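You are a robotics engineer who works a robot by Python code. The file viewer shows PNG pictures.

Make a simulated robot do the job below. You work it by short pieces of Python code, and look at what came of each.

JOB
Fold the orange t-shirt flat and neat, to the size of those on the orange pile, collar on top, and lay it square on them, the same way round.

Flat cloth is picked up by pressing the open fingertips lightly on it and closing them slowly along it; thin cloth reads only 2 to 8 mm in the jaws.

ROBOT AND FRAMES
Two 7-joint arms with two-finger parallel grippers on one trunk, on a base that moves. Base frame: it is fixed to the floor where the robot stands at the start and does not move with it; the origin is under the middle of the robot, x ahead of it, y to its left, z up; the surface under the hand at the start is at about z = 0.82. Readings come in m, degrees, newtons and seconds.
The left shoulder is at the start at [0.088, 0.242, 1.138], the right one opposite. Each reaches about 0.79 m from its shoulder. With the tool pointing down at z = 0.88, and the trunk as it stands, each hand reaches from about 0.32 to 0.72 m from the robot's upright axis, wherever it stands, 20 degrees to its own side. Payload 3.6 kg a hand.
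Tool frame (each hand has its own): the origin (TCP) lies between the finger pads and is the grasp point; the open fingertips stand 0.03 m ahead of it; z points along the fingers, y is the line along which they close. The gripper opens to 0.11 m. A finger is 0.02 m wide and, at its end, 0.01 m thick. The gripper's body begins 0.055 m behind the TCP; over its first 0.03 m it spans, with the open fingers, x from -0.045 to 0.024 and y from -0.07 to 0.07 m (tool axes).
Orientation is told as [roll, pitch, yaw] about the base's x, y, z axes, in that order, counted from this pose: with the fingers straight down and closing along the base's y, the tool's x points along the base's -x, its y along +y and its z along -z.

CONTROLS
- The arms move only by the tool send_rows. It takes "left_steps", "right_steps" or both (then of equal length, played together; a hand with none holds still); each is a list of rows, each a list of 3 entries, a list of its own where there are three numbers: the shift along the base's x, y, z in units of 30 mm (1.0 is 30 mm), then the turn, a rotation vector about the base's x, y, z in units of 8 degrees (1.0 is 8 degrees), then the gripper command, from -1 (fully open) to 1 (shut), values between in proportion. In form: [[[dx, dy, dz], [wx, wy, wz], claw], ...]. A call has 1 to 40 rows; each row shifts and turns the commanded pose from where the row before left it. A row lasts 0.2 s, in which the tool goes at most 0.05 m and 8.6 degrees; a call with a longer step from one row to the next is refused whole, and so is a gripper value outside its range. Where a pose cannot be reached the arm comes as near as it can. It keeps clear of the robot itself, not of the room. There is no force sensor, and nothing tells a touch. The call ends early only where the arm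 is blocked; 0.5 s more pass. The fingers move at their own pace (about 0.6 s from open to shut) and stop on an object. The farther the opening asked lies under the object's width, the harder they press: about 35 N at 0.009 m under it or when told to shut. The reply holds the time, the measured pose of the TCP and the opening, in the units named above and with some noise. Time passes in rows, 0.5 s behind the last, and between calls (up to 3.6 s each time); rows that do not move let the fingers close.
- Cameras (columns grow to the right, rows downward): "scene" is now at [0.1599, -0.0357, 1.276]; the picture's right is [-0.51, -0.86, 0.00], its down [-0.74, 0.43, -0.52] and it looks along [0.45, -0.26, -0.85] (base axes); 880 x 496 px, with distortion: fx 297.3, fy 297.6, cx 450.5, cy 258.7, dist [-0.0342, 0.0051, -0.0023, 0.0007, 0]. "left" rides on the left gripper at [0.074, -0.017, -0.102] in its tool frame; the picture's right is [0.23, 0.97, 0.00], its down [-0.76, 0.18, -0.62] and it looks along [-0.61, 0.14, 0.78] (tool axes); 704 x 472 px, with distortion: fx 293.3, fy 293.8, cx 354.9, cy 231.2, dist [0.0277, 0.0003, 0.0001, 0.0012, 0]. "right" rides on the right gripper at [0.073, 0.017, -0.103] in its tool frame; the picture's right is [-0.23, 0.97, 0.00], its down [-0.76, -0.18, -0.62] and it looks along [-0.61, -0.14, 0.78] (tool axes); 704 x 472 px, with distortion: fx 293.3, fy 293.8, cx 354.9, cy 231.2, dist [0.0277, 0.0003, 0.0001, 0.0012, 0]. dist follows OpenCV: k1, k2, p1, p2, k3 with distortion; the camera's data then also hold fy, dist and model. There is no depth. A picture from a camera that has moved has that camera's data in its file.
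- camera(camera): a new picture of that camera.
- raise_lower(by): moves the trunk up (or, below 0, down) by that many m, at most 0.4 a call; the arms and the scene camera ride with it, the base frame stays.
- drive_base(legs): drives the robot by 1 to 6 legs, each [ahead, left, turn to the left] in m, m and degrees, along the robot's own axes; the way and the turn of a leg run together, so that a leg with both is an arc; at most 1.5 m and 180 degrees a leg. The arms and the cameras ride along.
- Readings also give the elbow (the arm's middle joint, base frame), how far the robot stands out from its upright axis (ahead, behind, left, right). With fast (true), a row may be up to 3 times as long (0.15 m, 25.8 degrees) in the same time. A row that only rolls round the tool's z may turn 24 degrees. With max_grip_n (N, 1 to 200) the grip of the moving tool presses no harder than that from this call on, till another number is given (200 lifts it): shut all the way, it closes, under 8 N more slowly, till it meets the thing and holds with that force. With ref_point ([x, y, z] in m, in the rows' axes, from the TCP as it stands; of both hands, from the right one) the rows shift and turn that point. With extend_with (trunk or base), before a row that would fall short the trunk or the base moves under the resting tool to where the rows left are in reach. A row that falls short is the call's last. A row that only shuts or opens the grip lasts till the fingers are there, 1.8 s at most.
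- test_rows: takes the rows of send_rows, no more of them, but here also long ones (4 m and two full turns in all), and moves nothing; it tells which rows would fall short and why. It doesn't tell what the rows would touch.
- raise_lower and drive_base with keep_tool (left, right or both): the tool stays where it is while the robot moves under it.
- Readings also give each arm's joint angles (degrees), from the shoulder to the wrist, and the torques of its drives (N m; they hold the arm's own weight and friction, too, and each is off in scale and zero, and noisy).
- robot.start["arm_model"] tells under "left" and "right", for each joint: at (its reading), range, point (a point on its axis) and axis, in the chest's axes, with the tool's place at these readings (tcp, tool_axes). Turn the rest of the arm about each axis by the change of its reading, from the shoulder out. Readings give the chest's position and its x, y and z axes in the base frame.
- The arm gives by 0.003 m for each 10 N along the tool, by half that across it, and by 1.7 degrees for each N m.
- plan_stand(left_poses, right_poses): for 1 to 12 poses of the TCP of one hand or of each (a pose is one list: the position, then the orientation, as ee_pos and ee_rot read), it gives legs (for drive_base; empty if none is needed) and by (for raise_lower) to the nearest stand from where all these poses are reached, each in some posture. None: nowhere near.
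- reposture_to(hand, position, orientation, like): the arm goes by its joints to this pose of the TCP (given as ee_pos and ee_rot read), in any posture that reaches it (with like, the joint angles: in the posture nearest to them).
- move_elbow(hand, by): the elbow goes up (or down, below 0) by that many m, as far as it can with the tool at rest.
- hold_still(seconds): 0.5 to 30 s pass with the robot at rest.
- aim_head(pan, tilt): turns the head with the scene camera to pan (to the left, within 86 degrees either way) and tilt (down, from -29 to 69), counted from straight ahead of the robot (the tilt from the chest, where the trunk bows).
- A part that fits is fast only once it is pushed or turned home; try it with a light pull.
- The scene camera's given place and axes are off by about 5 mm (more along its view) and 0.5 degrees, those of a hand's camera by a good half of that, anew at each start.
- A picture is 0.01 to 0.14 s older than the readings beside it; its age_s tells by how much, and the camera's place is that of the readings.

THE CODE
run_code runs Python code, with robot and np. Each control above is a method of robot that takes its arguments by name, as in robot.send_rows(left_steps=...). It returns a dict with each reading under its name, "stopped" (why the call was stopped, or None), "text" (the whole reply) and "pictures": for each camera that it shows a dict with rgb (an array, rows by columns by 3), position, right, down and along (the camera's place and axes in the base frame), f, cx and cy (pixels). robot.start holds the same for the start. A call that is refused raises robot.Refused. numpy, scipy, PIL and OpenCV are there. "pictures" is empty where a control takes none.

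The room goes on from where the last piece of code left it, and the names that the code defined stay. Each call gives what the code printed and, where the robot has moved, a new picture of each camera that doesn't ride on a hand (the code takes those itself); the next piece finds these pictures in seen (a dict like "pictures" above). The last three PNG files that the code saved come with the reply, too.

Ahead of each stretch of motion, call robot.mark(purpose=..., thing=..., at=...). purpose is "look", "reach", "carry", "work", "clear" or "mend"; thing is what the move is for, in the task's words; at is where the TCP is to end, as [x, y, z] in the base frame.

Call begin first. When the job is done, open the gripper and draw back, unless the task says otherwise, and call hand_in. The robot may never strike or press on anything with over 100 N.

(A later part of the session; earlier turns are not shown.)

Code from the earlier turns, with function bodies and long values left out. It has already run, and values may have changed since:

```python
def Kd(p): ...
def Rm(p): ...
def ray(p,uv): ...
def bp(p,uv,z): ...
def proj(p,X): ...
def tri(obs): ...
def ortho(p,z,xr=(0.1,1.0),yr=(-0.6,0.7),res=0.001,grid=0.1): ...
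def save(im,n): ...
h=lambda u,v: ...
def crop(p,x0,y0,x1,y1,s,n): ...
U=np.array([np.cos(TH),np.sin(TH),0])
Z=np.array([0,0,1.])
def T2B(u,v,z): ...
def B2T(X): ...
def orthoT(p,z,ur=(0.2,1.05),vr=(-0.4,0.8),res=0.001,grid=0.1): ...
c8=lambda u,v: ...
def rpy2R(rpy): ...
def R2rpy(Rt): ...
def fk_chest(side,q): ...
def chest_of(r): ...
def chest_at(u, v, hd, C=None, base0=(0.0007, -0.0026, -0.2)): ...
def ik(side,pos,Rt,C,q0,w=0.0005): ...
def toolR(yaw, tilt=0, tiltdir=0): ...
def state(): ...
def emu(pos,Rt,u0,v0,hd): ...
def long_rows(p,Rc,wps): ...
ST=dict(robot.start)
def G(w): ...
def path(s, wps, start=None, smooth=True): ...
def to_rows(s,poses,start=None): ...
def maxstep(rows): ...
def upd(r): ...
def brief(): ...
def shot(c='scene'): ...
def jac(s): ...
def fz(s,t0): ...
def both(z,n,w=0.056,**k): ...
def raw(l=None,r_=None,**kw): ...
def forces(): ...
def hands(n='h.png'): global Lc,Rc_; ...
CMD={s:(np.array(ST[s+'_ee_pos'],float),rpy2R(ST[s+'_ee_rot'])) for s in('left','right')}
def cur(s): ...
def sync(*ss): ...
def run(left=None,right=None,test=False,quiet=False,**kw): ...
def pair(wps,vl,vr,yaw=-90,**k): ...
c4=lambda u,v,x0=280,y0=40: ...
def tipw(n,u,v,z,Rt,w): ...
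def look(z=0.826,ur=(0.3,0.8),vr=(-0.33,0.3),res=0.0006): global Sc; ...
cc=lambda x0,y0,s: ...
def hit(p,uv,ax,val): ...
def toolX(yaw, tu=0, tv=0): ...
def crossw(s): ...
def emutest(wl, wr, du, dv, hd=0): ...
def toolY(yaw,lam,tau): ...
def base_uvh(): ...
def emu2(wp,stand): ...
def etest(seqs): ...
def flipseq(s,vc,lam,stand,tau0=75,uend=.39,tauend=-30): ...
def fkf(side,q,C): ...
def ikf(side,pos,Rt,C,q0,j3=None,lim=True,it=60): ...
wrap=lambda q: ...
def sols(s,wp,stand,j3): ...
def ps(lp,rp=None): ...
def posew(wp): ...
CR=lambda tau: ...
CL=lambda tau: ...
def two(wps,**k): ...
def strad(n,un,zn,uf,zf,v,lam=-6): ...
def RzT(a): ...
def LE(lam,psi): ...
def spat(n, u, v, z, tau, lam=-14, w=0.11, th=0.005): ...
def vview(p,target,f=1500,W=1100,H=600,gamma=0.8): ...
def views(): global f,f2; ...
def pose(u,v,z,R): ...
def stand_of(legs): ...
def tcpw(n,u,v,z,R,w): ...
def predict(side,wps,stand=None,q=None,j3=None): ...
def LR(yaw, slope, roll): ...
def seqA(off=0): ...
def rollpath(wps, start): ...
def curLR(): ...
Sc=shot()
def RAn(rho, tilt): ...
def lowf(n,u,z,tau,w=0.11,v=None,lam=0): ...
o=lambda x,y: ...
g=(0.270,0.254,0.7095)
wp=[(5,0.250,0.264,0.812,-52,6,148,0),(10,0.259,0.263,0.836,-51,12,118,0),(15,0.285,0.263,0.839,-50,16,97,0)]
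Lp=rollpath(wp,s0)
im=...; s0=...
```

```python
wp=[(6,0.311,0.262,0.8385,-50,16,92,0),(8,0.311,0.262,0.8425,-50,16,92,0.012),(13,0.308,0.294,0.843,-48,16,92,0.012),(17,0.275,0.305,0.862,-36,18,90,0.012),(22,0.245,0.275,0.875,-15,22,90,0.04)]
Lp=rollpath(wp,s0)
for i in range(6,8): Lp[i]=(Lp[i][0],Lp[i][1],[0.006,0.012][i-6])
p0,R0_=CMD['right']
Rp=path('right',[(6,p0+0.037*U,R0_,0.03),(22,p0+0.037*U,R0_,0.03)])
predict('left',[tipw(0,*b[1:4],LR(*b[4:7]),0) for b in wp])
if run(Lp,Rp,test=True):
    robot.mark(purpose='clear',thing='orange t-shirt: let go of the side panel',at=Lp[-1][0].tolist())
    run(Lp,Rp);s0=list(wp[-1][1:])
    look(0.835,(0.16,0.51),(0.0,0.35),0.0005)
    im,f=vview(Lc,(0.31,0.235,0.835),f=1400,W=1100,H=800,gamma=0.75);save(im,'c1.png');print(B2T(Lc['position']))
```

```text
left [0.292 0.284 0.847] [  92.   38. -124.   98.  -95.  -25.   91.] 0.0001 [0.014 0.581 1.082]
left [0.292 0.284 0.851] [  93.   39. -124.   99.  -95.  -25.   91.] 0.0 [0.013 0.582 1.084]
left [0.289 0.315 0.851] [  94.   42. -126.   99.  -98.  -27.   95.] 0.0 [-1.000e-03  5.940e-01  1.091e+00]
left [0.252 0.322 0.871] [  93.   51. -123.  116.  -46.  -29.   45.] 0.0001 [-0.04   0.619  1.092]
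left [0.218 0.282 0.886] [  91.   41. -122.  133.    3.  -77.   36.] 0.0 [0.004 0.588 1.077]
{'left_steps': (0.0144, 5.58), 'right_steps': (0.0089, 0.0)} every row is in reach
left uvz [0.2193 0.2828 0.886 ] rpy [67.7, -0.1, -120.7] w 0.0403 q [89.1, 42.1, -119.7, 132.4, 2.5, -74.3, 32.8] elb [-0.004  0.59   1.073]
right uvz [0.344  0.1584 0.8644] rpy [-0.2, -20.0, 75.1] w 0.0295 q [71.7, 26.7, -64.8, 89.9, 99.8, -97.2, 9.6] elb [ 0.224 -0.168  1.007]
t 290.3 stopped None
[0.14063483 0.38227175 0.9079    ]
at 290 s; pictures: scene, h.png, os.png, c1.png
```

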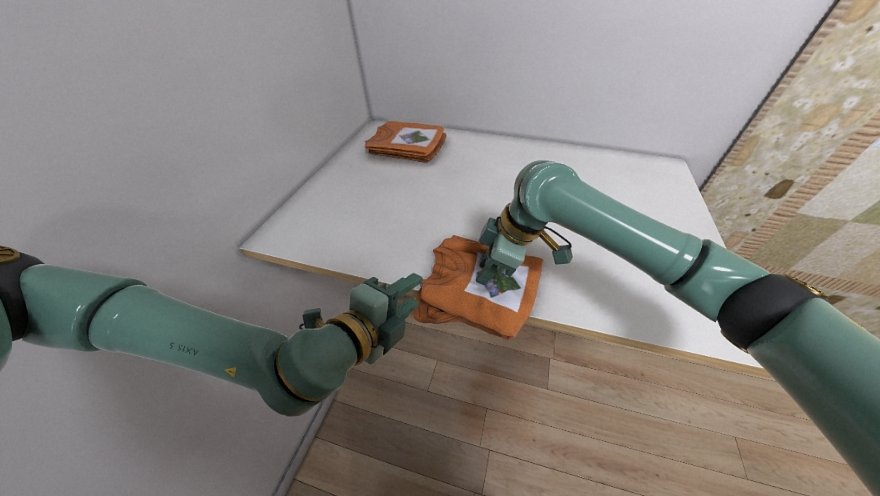

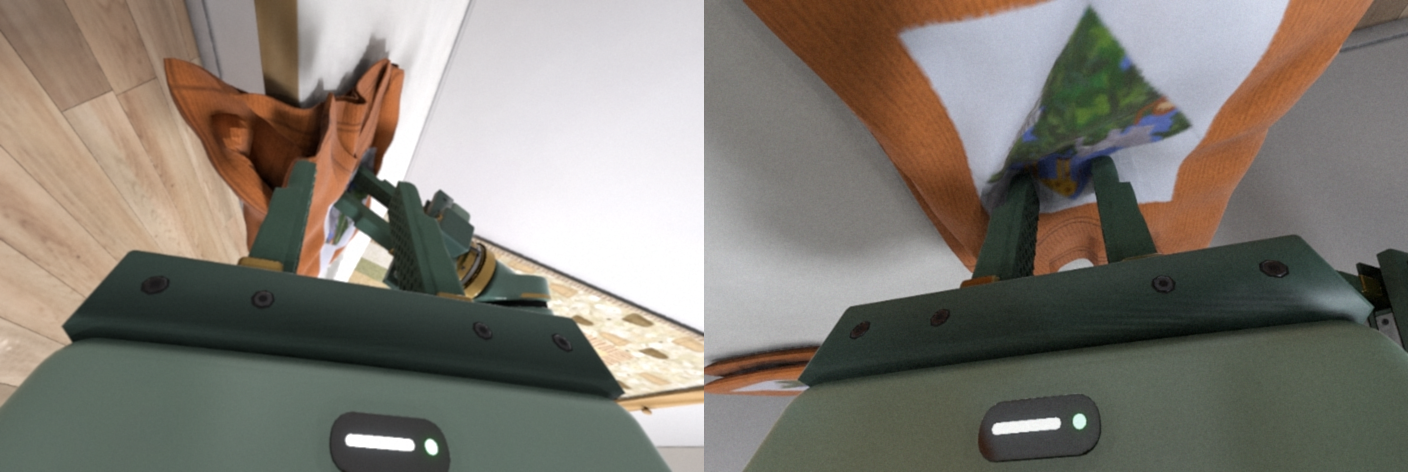

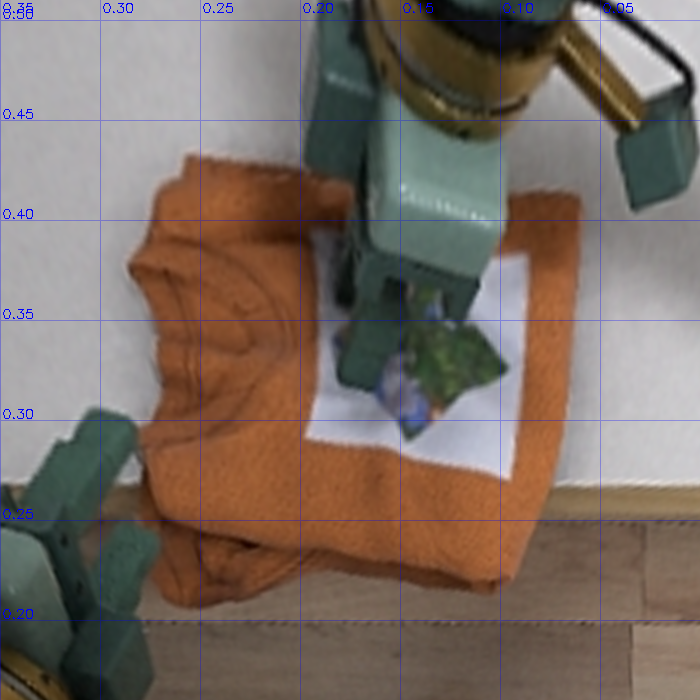

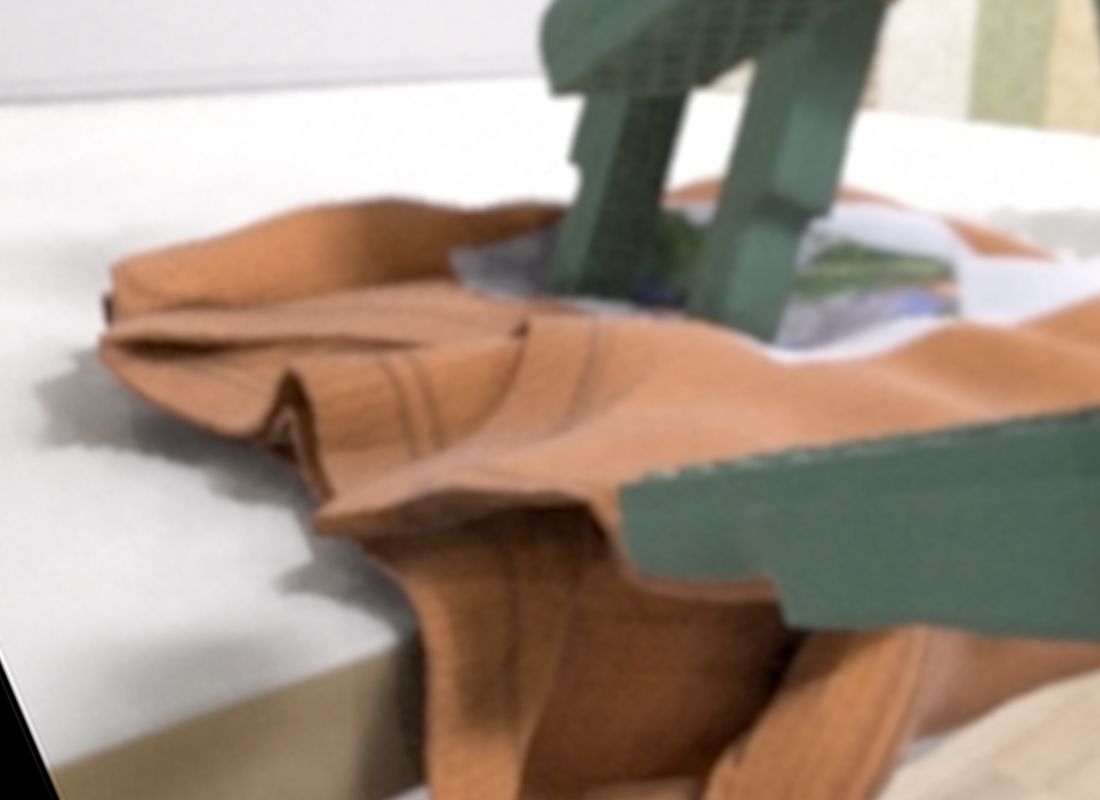

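```python
wp=[(5,0.205,0.295,0.83,-24,14,112,0.04),(13,0.205,0.322,0.77,-42,14,230,0.04),(22,0.243,0.309,0.727,-55,22,350,0.04),(23,0.246,0.305,0.725,-55,22,352,0.04)]
Lp=rollpath(wp,s0);print(maxstep(to_rows('left',Lp)))
p0,R0_=CMD['right']
Rp=path('right',[(3,p0,R0_,0.03),(10,p0-0.036*U,R0_,0.03),(23,p0-0.036*U,R0_,0.03)])
predict('left',[tipw(0,*b[1:4],LR(*b[4:7]),0) for b in wp])
if run(Lp,Rp,test=True):
    robot.mark(purpose='mend',thing='orange t-shirt: corner of the side panel that fell open',at=Lp[-1][0].tolist())
    run(Lp,Rp,fast=True);s0=list(wp[-1][1:])
    look(0.80,(0.12,0.47),(0.0,0.35),0.0005)
    im,f=vview(Lc,(0.265,0.25,0.735),f=1100,W=1100,H=900,gamma=0.75);save(im,'c1.png');print(B2T(Lc['position']))
```

```text
(np.float64(0.0183), np.float64(18.12))
left [0.178 0.307 0.837] [  86.   47. -135.  127.  -34.  -68.   27.] 0.0 [-0.033  0.607  1.06 ]
left [0.183 0.341 0.777] [  90.   44. -146.  106.  -74.  -55.  -59.] 0.0 [-0.02   0.602  1.069]
left [0.227 0.332 0.738] [  91.   33. -146.   89.  -95.  -46. -157.] 0.0 [0.026 0.566 1.066]
left [0.23  0.328 0.736] [  90.   33. -146.   88.  -95.  -46. -159.] 0.0001 [0.028 0.562 1.063]
{'left_steps': (0.0183, 18.12), 'right_steps': (0.0077, 0.0)} every row is in reach
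left uvz [0.2308 0.3276 0.7358] rpy [-19.7, -66.6, -49.4] w 0.0403 q [78.6, 41.9, -123.9, 87.4, -124.6, -31.2, -149.0] elb [-0.02   0.586  1.028]
right uvz [0.3095 0.1582 0.8645] rpy [-0.3, -20.0, 75.1] w 0.0298 q [70.6, 28.9, -66.4, 98.8, 98.5, -97.4, 16.6] elb [ 0.219 -0.179  1.002]
t 295.3 stopped None
[0.13853932 0.4132267  0.7081    ]
at 295 s; pictures: scene, h.png, os.png, c1.png
```

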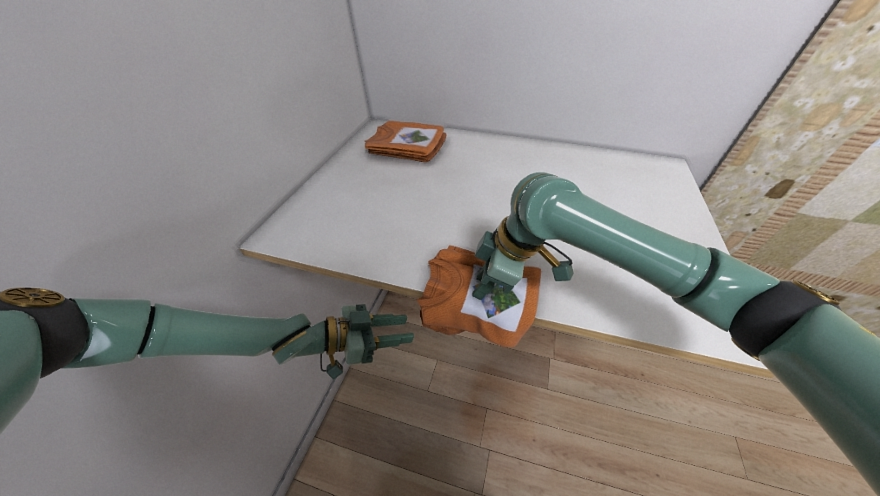

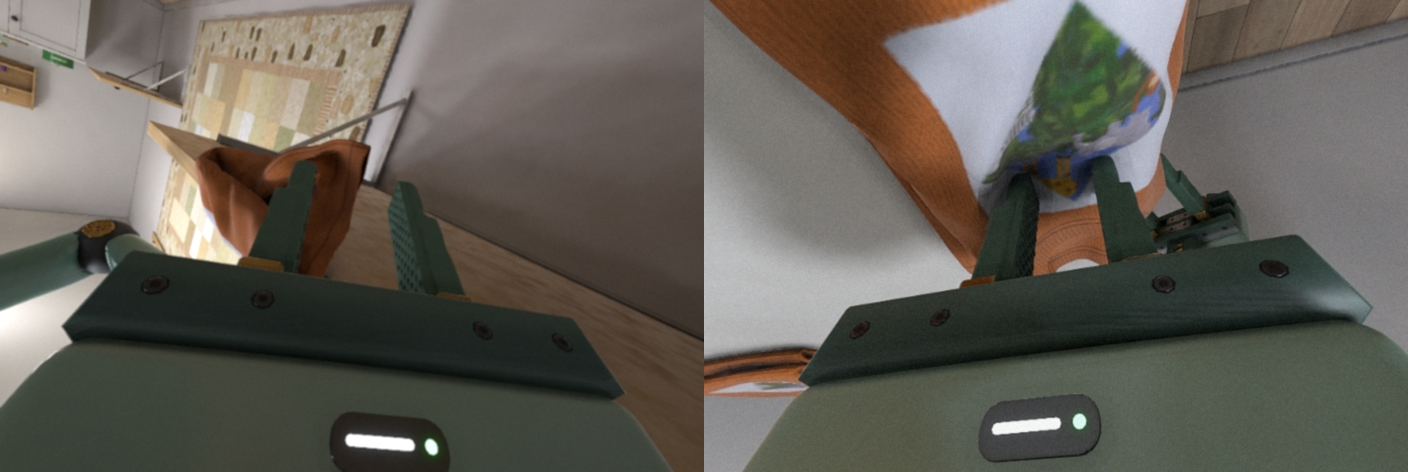

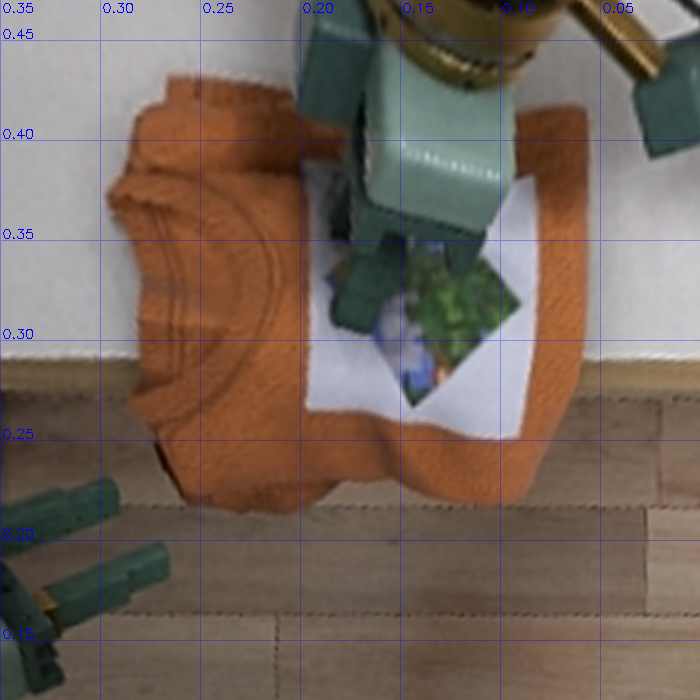

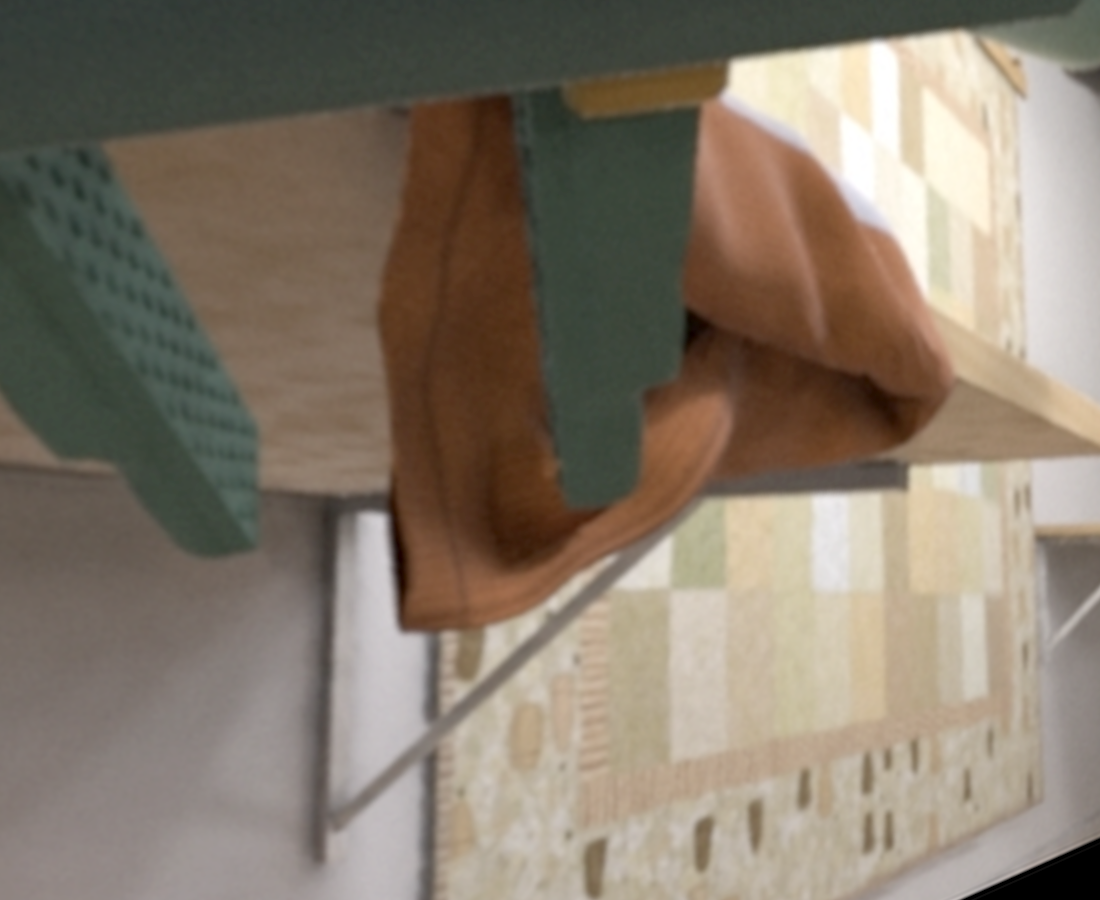

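```python
o=lambda x,y:proj(Sc,T2B(0.47-y*0.0005,0.35-x*0.0005,0.80)[None])[0]
X,e=tri([(Lc,f(402,628)),(Sc,o(183,500))]);print(B2T(X).round(4),e)
for xy in[(402,628),(392,500),(380,300),(412,105),(468,625),(560,575)]: print(xy,[hit(Lc,f(*xy),0,uu).round(3) for uu in(0.262,0.272)])
crop(Sc,400,290,480,350,12,'c2.png');Lp1=Lc;fp1=f
```

```text
[0.2702 0.2832 0.7025] [np.float64(0.0001), np.float64(0.0001)]
(402, 628) [array([0.262, 0.291, 0.703]), array([0.272, 0.281, 0.702])]
(392, 500) [array([0.262, 0.294, 0.722]), array([0.272, 0.284, 0.724])]
(380, 300) [array([0.262, 0.297, 0.754]), array([0.272, 0.288, 0.757])]
(412, 105) [array([0.262, 0.291, 0.788]), array([0.272, 0.281, 0.794])]
(468, 625) [array([0.262, 0.276, 0.703]), array([0.272, 0.265, 0.702])]
(560, 575) [array([0.262, 0.251, 0.711]), array([0.272, 0.238, 0.712])]
at 295 s; pictures: c2.png
```

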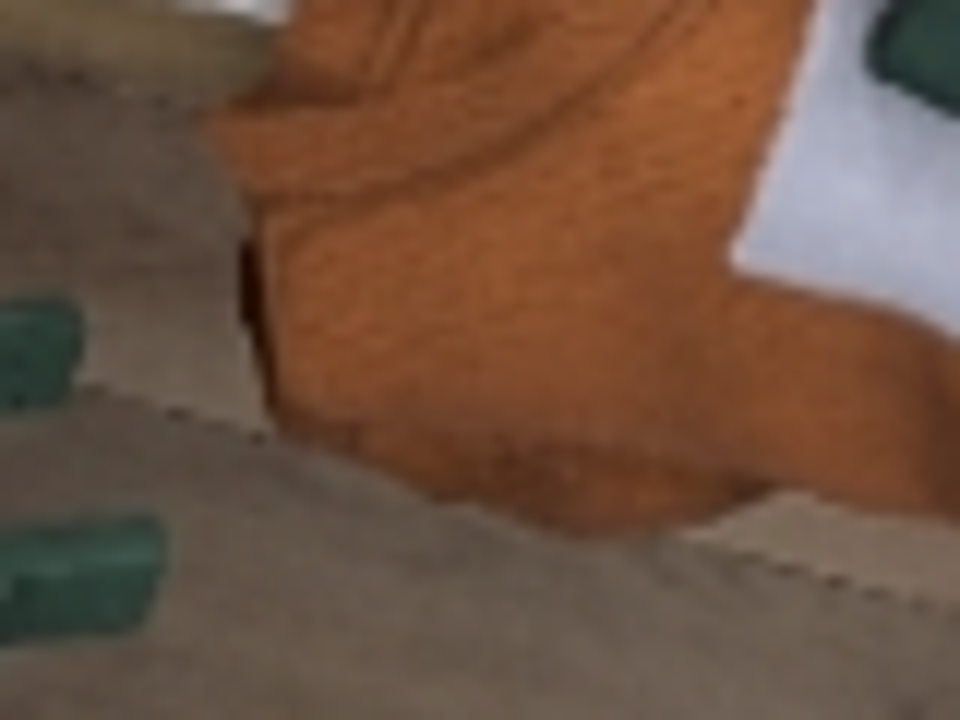

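```python
g=(0.277,0.270,0.709)
wp=[(5,*g,-55,22,352,0.036),(10,g[0]+0.001,g[1]-0.001,g[2],-55,22,352,0.0)]
Lp=rollpath(wp,s0);run(Lp);s0=list(wp[-1][1:])
hands();im0,f=vview(Lc,(0.272,0.265,0.72),f=1300,W=1100,H=450,gamma=0.75)
if ST['left_width']>0.0015:
    wp=[(10,0.252,0.264,0.721,-55,16,291,0),(19,0.257,0.265,0.742,-54,8,228,0),(27,0.270,0.266,0.764,-53,2,184,0),(33,0.255,0.267,0.794,-52,2,174,0)]
    Lp=rollpath(wp,s0)
    if run(Lp,test=True) and maxstep(to_rows('left',Lp))[1]<8.55:
        robot.mark(purpose='mend',thing='orange t-shirt: fold the side panel in',at=Lp[-1][0].tolist())
        run(Lp);s0=list(wp[-1][1:])
look(0.80,(0.12,0.47),(0.0,0.35),0.0005)
im,f=vview(Lc,(0.262,0.24,0.795),f=1000,W=1100,H=800,gamma=0.75);save(np.vstack([im0,im]),'c1.png');print(B2T(Lc['position']))
```

```text
left uvz [0.2626 0.2919 0.7198] rpy [-19.3, -66.9, -49.8] w 0.0025 q [75.7, 33.5, -121.3, 79.3, -123.5, -30.3, -148.1] elb [0.007 0.553 1.006]
right uvz [0.3095 0.1582 0.8645] rpy [-0.3, -20.0, 75.1] w 0.0298 q [70.5, 28.9, -66.4, 98.8, 98.5, -97.4, 16.6] elb [ 0.219 -0.179  1.002]
t 298.5 stopped None
{'left_steps': (0.0077, 8.14)} every row is in reach
left uvz [0.2377 0.2909 0.7945] rpy [70.7, 83.5, -176.6] w 0.0025 q [78.9, 38.5, -126.9, 90.2, -99.0, -53.5, 18.0] elb [-0.007  0.574  1.024]
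right uvz [0.3095 0.1582 0.8645] rpy [-0.3, -20.0, 75.1] w 0.0298 q [70.4, 28.8, -66.4, 98.7, 98.4, -97.4, 16.4] elb [ 0.219 -0.179  1.002]
t 305.7 stopped None
[0.19582667 0.38637563 0.8686    ]
at 306 s; pictures: scene, h.png, os.png, c1.png
```

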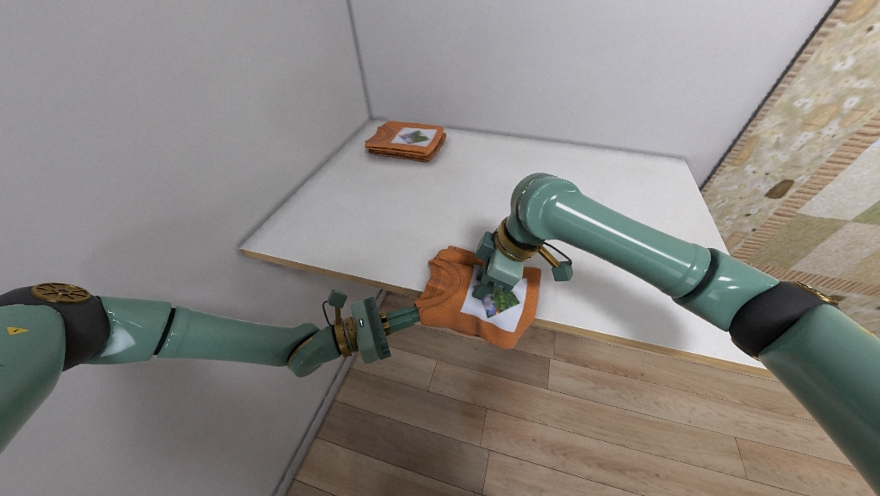

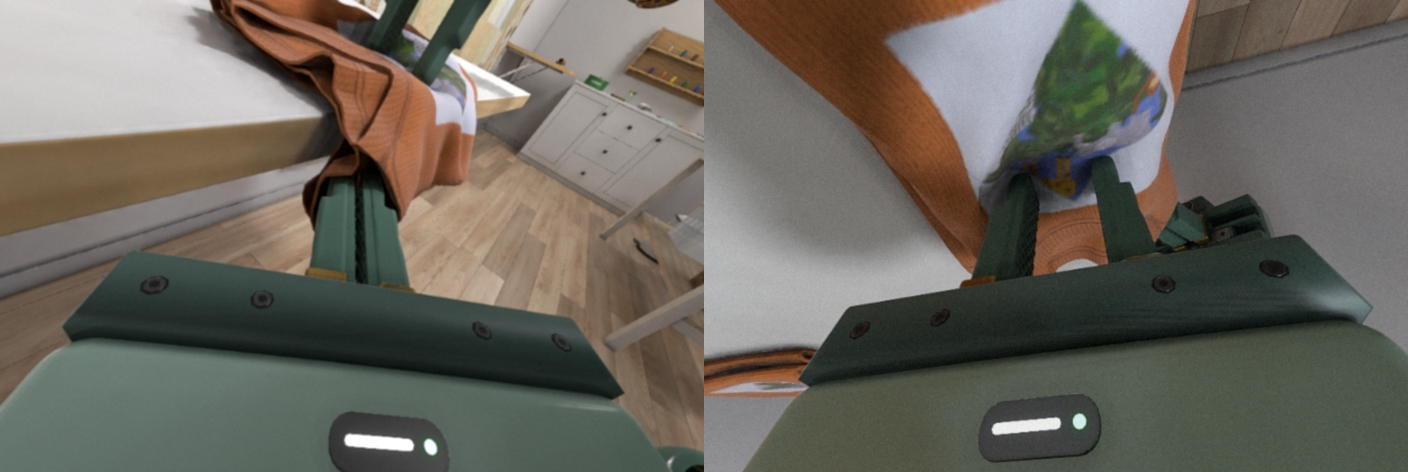

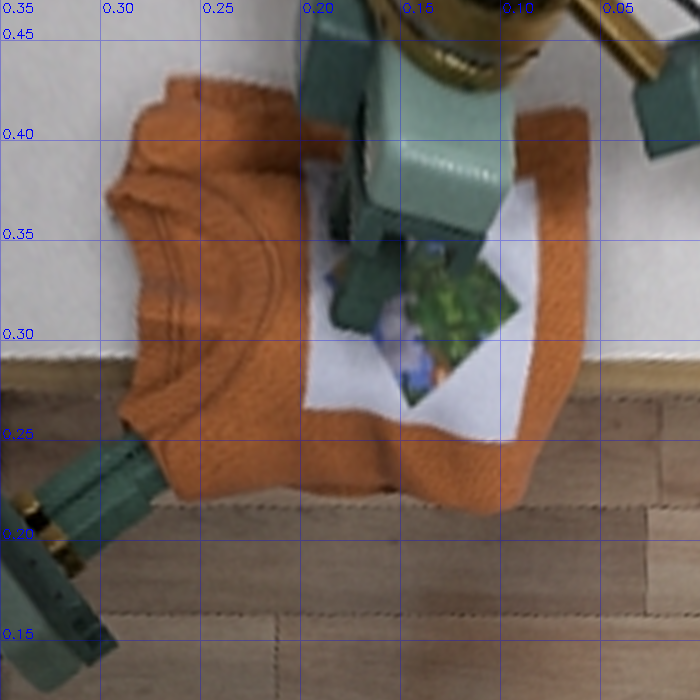

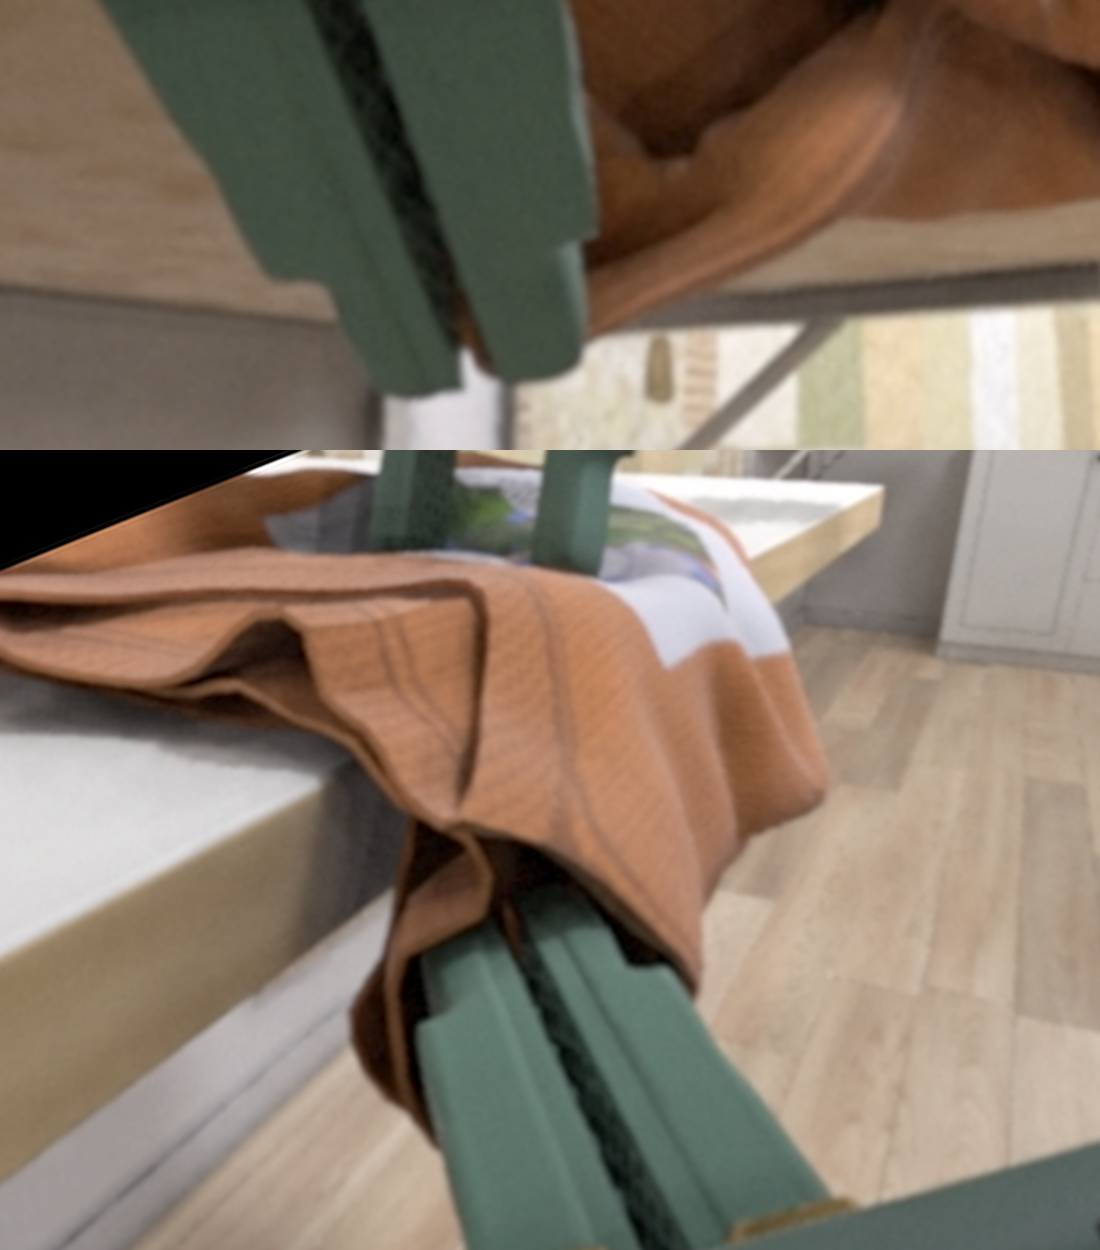

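```python
wp=[(4,0.243,0.267,0.803,-52,4,160,0),(9,0.245,0.265,0.827,-52,8,128,0),(13,0.262,0.263,0.842,-51,12,105,0),(17,0.284,0.262,0.841,-50,14,93,0)]
Lp=rollpath(wp,s0)
p0,R0_=CMD['right'];t0=p0+0.03*R0_[:,2]
def ranc(n,du,rho): 
    R=RzT(rho)@R0_;return (n,t0+du*U-0.03*R[:,2],R,0.03)
Rp=path('right',[ranc(4,0.004,1),ranc(9,0.016,3),ranc(13,0.026,5),ranc(17,0.033,6)])
if run(Lp,Rp,test=True) and maxstep(to_rows('left',Lp))[1]<8.55:
    robot.mark(purpose='mend',thing='orange t-shirt: draw it back with the panel held in',at=Lp[-1][0].tolist())
    run(Lp,Rp);s0=list(wp[-1][1:])
    look(0.83,(0.16,0.51),(0.0,0.35),0.0005)
    im,f=vview(Lc,(0.285,0.24,0.83),f=1000,W=1100,H=800,gamma=0.75);save(im,'c1.png');print(B2T(Lc['position']))
```

```text
{'left_steps': (0.0072, 7.04), 'right_steps': (0.0028, 0.52)} every row is in reach
left uvz [0.2657 0.2841 0.8474] rpy [75.7, 3.0, -156.1] w 0.0025 q [90.2, 42.4, -123.5, 102.9, -92.2, -26.6, 84.3] elb [-0.005  0.592  1.076]
right uvz [0.3423 0.1586 0.8643] rpy [0.0, -20.1, 80.7] w 0.0294 q [71.9, 26.3, -64.5, 88.6, 102.4, -98.2, 3.4] elb [ 0.224 -0.165  1.007]
t 309.4 stopped None
[0.25618253 0.41202441 0.8588    ]
at 310 s; pictures: scene, h.png, os.png, c1.png
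```

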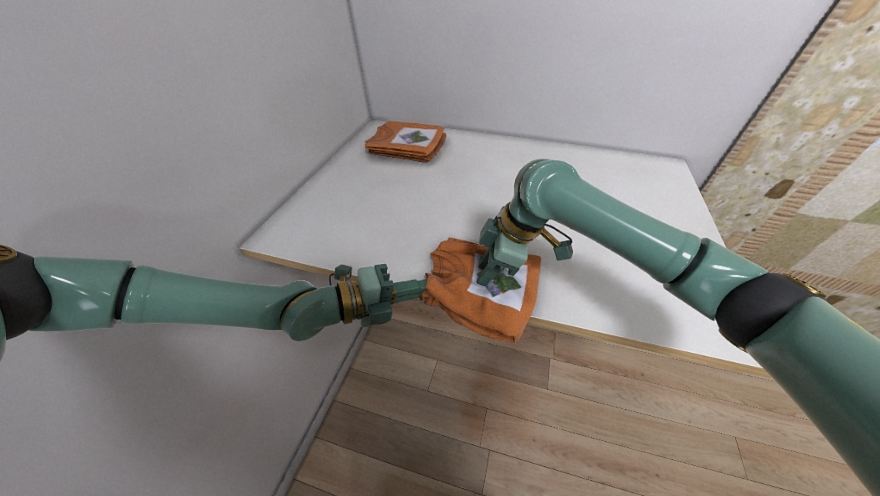

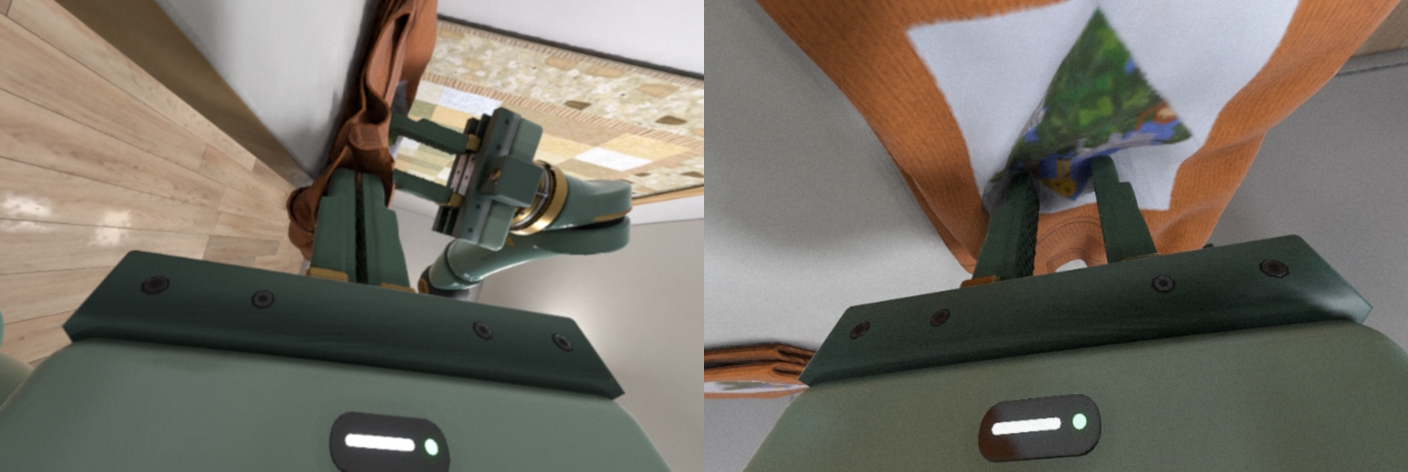

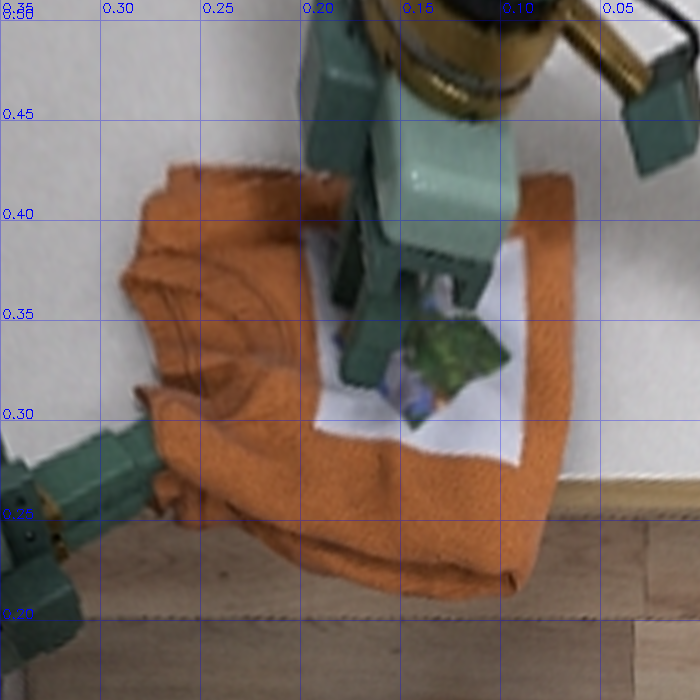

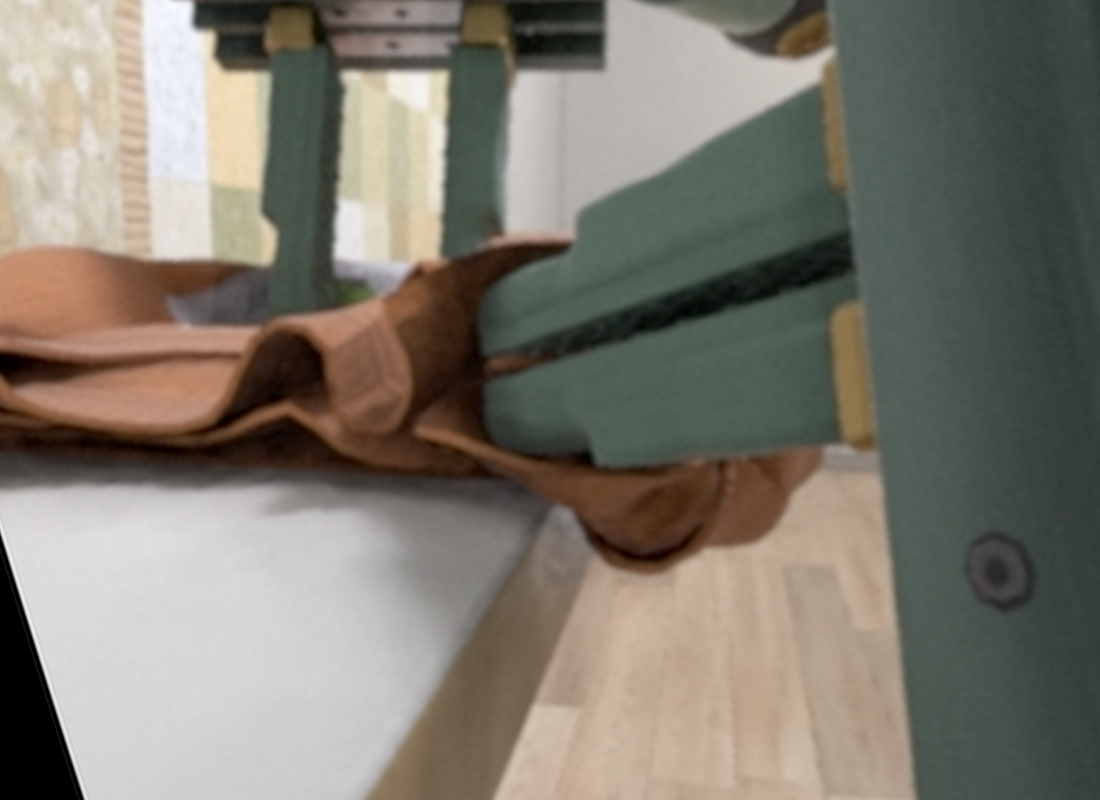

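```python
robot.mark(purpose='reach',thing='orange t-shirt: clamp its near edge',at=T2B(0.245,0.18,0.825).tolist())
r=robot.drive_base(legs=[[-0.081,0.032,-5.5]],keep_tool='both');upd(r);print(r['stopped'],base_uvh());brief()
sync();s0=curLR();print(np.round(s0,3))
def lowR(n,u,v,z,tau,w,lam=28):
    R=toolY(-270,lam,tau);y=R[:,1]*np.sign(R[2,1])
    return (n,T2B(u,v,z)+y*w/2-0.03*R[:,2],R,w)
p0,R0_=CMD['right'];t0=p0+0.03*R0_[:,2]-0.001*Z;print(B2T(t0))
W=[ranc(3,0.011,4),tipw(6,0.345,0.165,0.885,toolY(-270,22,10),0.04),tipw(11,0.265,0.155,0.895,toolY(-270,26,46),0.07),lowR(17,0.205,0.155,0.792,84,0.09),lowR(18,0.208,0.157,0.790,86,0.09)]
predict('right',W)
Rp=path('right',W)
Lp=rollpath([(3,s0[0]+0.005,s0[1]-0.003,*s0[2:]),(18,s0[0]+0.005,s0[1]-0.003,*s0[2:])],s0)
run(Lp,Rp,test=True)
for p,R,w in Rp:
    y=R[:,1]*np.sign(R[2,1]) if abs(R[2,1])>0.1 else -U;print(B2T(p+0.03*R[:,2]-y*(w/2+0.005)).round(3),end='')
```

```text
None (np.float64(-0.2953417129113353), np.float64(0.10068526513148965), np.float64(9.899999999999999))
left uvz [0.2676 0.2834 0.8476] rpy [76.0, 3.1, -156.7] w 0.0025 q [92.2, 37.4, -124.6, 88.7, -98.8, -30.2, 101.2] elb [-0.021  0.565  1.081]
right uvz [0.3437 0.1572 0.8646] rpy [-0.2, -20.0, 80.9] w 0.0295 q [79.2, 8.9, -61.2, 51.8, 103.1, -98.6, -21.0] elb [ 0.13  -0.096  1.035]
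t 312.3 stopped None
[  0.286   0.261   0.84  -50.528  13.979  93.195   0.   ]
[0.34266912 0.16742401 0.83540939]
right [0.355 0.157 0.864] [ 81.   5. -60.  41. 104. -99. -31.] 0.0001 [ 0.129 -0.073  1.047]
right [0.34  0.154 0.912] [ 79.  17. -62.  72.  96. -94.  -8.] 0.0 [ 0.13  -0.139  1.038]
right [0.246 0.142 0.914] [ 64.  32. -69. 119.  46. -85.  12.] 0.0001 [ 0.083 -0.223  0.978]
right [0.183 0.141 0.84 ] [ 44.  32. -85. 114. -30. -75.  26.] 0.0001 [ 0.008 -0.234  0.903]
right [0.185 0.143 0.837] [ 43.  31. -86. 112. -33. -74.  27.] 0.0 [ 0.008 -0.231  0.901]
{'left_steps': (0.0028, 0.0), 'right_steps': (0.0241, 10.95)} every row is in reach
[0.366 0.167 0.836][0.371 0.167 0.836][0.374 0.167 0.835][0.375 0.167 0.848][0.327 0.165 0.869][0.32  0.165 0.881][0.31  0.163 0.878][0.292 0.161 0.875][0.271 0.158 0.872][0.252 0.156 0.869][0.237 0.155 0.866][0.227 0.154 0.859][0.216 0.153 0.845][0.206 0.153 0.827][0.199 0.153 0.809][0.198 0.153 0.794][0.204 0.155 0.787][0.208 0.157 0.785]
at 312 s; pictures: scene
```

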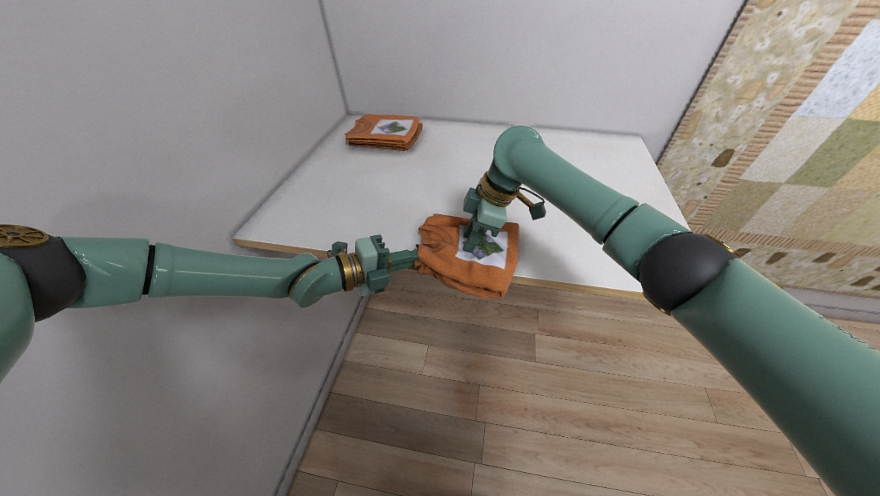

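```python
import inspect
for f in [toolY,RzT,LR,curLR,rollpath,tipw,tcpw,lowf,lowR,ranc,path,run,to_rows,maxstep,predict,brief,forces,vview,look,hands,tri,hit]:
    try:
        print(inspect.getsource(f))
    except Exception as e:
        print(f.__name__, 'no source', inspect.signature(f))
brief()
Sc=shot('scene')
hands()
```

```text
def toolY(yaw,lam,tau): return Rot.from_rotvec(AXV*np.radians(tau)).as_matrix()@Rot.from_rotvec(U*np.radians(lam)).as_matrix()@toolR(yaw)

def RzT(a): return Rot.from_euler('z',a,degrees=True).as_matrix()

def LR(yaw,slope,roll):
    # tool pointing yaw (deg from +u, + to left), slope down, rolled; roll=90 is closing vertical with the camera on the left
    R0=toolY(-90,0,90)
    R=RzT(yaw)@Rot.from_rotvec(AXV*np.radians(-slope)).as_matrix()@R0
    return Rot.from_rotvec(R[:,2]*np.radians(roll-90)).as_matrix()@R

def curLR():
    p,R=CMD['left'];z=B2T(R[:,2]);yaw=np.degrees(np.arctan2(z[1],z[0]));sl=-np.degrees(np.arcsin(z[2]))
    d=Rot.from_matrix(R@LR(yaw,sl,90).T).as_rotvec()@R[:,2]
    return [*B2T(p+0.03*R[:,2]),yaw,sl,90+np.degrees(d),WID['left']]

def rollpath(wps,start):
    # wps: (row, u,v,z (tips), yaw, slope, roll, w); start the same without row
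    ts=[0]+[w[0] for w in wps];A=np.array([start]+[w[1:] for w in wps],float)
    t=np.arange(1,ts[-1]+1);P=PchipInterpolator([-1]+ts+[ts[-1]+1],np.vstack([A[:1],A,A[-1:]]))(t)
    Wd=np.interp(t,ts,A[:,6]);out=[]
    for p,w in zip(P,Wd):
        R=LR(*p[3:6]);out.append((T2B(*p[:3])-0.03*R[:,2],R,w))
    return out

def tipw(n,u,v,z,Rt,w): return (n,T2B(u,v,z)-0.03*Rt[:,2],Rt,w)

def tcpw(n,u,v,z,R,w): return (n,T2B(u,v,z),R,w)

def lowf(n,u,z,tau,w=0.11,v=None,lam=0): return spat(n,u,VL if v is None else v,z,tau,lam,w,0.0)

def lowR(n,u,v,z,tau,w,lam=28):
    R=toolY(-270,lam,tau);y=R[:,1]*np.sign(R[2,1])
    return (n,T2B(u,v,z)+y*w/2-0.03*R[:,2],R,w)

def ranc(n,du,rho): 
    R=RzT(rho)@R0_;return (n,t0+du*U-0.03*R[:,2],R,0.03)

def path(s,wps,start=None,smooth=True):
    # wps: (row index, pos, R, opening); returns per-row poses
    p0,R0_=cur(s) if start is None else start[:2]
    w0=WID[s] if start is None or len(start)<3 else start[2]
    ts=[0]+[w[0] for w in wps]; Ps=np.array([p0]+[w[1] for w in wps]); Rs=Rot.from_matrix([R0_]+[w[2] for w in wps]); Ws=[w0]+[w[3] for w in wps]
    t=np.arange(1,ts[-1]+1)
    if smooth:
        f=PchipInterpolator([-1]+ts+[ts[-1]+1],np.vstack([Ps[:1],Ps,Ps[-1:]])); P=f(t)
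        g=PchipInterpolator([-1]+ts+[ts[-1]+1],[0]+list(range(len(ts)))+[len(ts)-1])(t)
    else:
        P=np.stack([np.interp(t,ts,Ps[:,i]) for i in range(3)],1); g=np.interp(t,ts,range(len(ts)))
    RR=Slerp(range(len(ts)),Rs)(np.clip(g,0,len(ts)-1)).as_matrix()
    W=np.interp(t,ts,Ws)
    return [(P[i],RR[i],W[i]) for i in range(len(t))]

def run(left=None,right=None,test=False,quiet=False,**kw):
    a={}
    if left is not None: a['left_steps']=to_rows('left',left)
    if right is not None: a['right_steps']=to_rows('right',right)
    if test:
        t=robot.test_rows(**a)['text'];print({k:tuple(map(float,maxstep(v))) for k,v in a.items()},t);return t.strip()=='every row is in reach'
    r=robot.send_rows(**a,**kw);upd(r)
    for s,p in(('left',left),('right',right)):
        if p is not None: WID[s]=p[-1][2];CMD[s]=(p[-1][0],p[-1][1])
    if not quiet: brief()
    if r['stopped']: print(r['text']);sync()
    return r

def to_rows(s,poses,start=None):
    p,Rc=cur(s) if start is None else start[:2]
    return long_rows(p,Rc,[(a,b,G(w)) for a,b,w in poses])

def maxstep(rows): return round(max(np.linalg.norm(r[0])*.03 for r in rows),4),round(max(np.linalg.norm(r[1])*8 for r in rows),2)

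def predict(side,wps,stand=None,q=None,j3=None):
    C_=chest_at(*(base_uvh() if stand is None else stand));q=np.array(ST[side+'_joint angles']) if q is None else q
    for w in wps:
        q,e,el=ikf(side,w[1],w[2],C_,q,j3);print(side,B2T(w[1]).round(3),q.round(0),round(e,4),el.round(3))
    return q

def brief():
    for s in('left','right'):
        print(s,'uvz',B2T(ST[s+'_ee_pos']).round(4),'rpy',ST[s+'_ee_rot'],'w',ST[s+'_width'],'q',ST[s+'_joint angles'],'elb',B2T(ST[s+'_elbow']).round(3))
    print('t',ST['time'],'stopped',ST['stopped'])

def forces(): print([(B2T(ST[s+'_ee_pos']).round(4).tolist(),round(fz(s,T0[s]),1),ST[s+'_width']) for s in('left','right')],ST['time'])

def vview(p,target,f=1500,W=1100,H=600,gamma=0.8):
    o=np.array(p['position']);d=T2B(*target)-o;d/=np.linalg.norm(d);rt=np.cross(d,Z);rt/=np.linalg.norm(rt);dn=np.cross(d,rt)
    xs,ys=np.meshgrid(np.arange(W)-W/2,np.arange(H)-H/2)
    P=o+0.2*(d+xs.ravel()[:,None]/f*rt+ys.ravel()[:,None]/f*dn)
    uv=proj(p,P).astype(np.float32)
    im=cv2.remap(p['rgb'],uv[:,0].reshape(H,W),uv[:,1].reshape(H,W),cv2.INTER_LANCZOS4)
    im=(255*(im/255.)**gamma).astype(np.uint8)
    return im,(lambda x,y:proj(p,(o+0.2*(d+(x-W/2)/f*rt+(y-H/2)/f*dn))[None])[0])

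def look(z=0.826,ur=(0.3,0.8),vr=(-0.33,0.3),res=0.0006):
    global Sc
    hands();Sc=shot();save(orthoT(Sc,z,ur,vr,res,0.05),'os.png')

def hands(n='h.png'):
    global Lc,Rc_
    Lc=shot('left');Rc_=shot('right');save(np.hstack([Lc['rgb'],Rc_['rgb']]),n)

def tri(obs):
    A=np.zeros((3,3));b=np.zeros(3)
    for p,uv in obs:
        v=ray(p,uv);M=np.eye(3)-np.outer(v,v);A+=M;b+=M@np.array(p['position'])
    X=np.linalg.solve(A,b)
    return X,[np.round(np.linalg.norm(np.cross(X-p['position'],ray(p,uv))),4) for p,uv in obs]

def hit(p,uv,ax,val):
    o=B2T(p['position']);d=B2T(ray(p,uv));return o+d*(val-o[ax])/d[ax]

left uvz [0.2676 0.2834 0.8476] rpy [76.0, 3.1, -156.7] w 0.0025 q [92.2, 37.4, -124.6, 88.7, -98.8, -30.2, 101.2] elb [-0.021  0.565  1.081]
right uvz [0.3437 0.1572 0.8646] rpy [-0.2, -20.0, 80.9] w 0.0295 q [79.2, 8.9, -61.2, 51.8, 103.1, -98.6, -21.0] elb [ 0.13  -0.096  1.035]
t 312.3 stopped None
at 312 s; pictures: h.png
```

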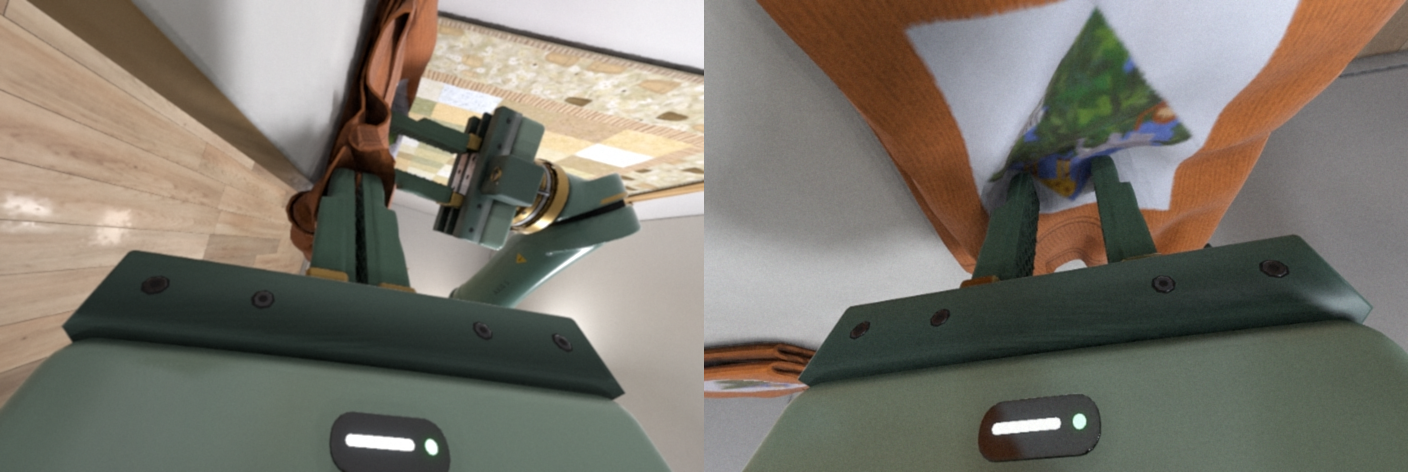

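```python
Sc=shot('scene')
save(Sc['rgb'],'s.png')
im,mp=vview(Sc,(0.30,0.18,0.82),f=2200,W=1100,H=700)
save(im,'v.png')
save(orthoT(Sc,0.83,(0.15,0.50),(-0.02,0.36),0.0005,0.05),'os.png')
print(base_uvh(), B2T(Sc['position']))
```

```text
(np.float64(-0.2953417129113353), np.float64(0.10068526513148965), np.float64(9.899999999999999)) [-0.11437529  0.13092785  1.2896    ]
at 312 s; pictures: s.png, v.png, os.png
```

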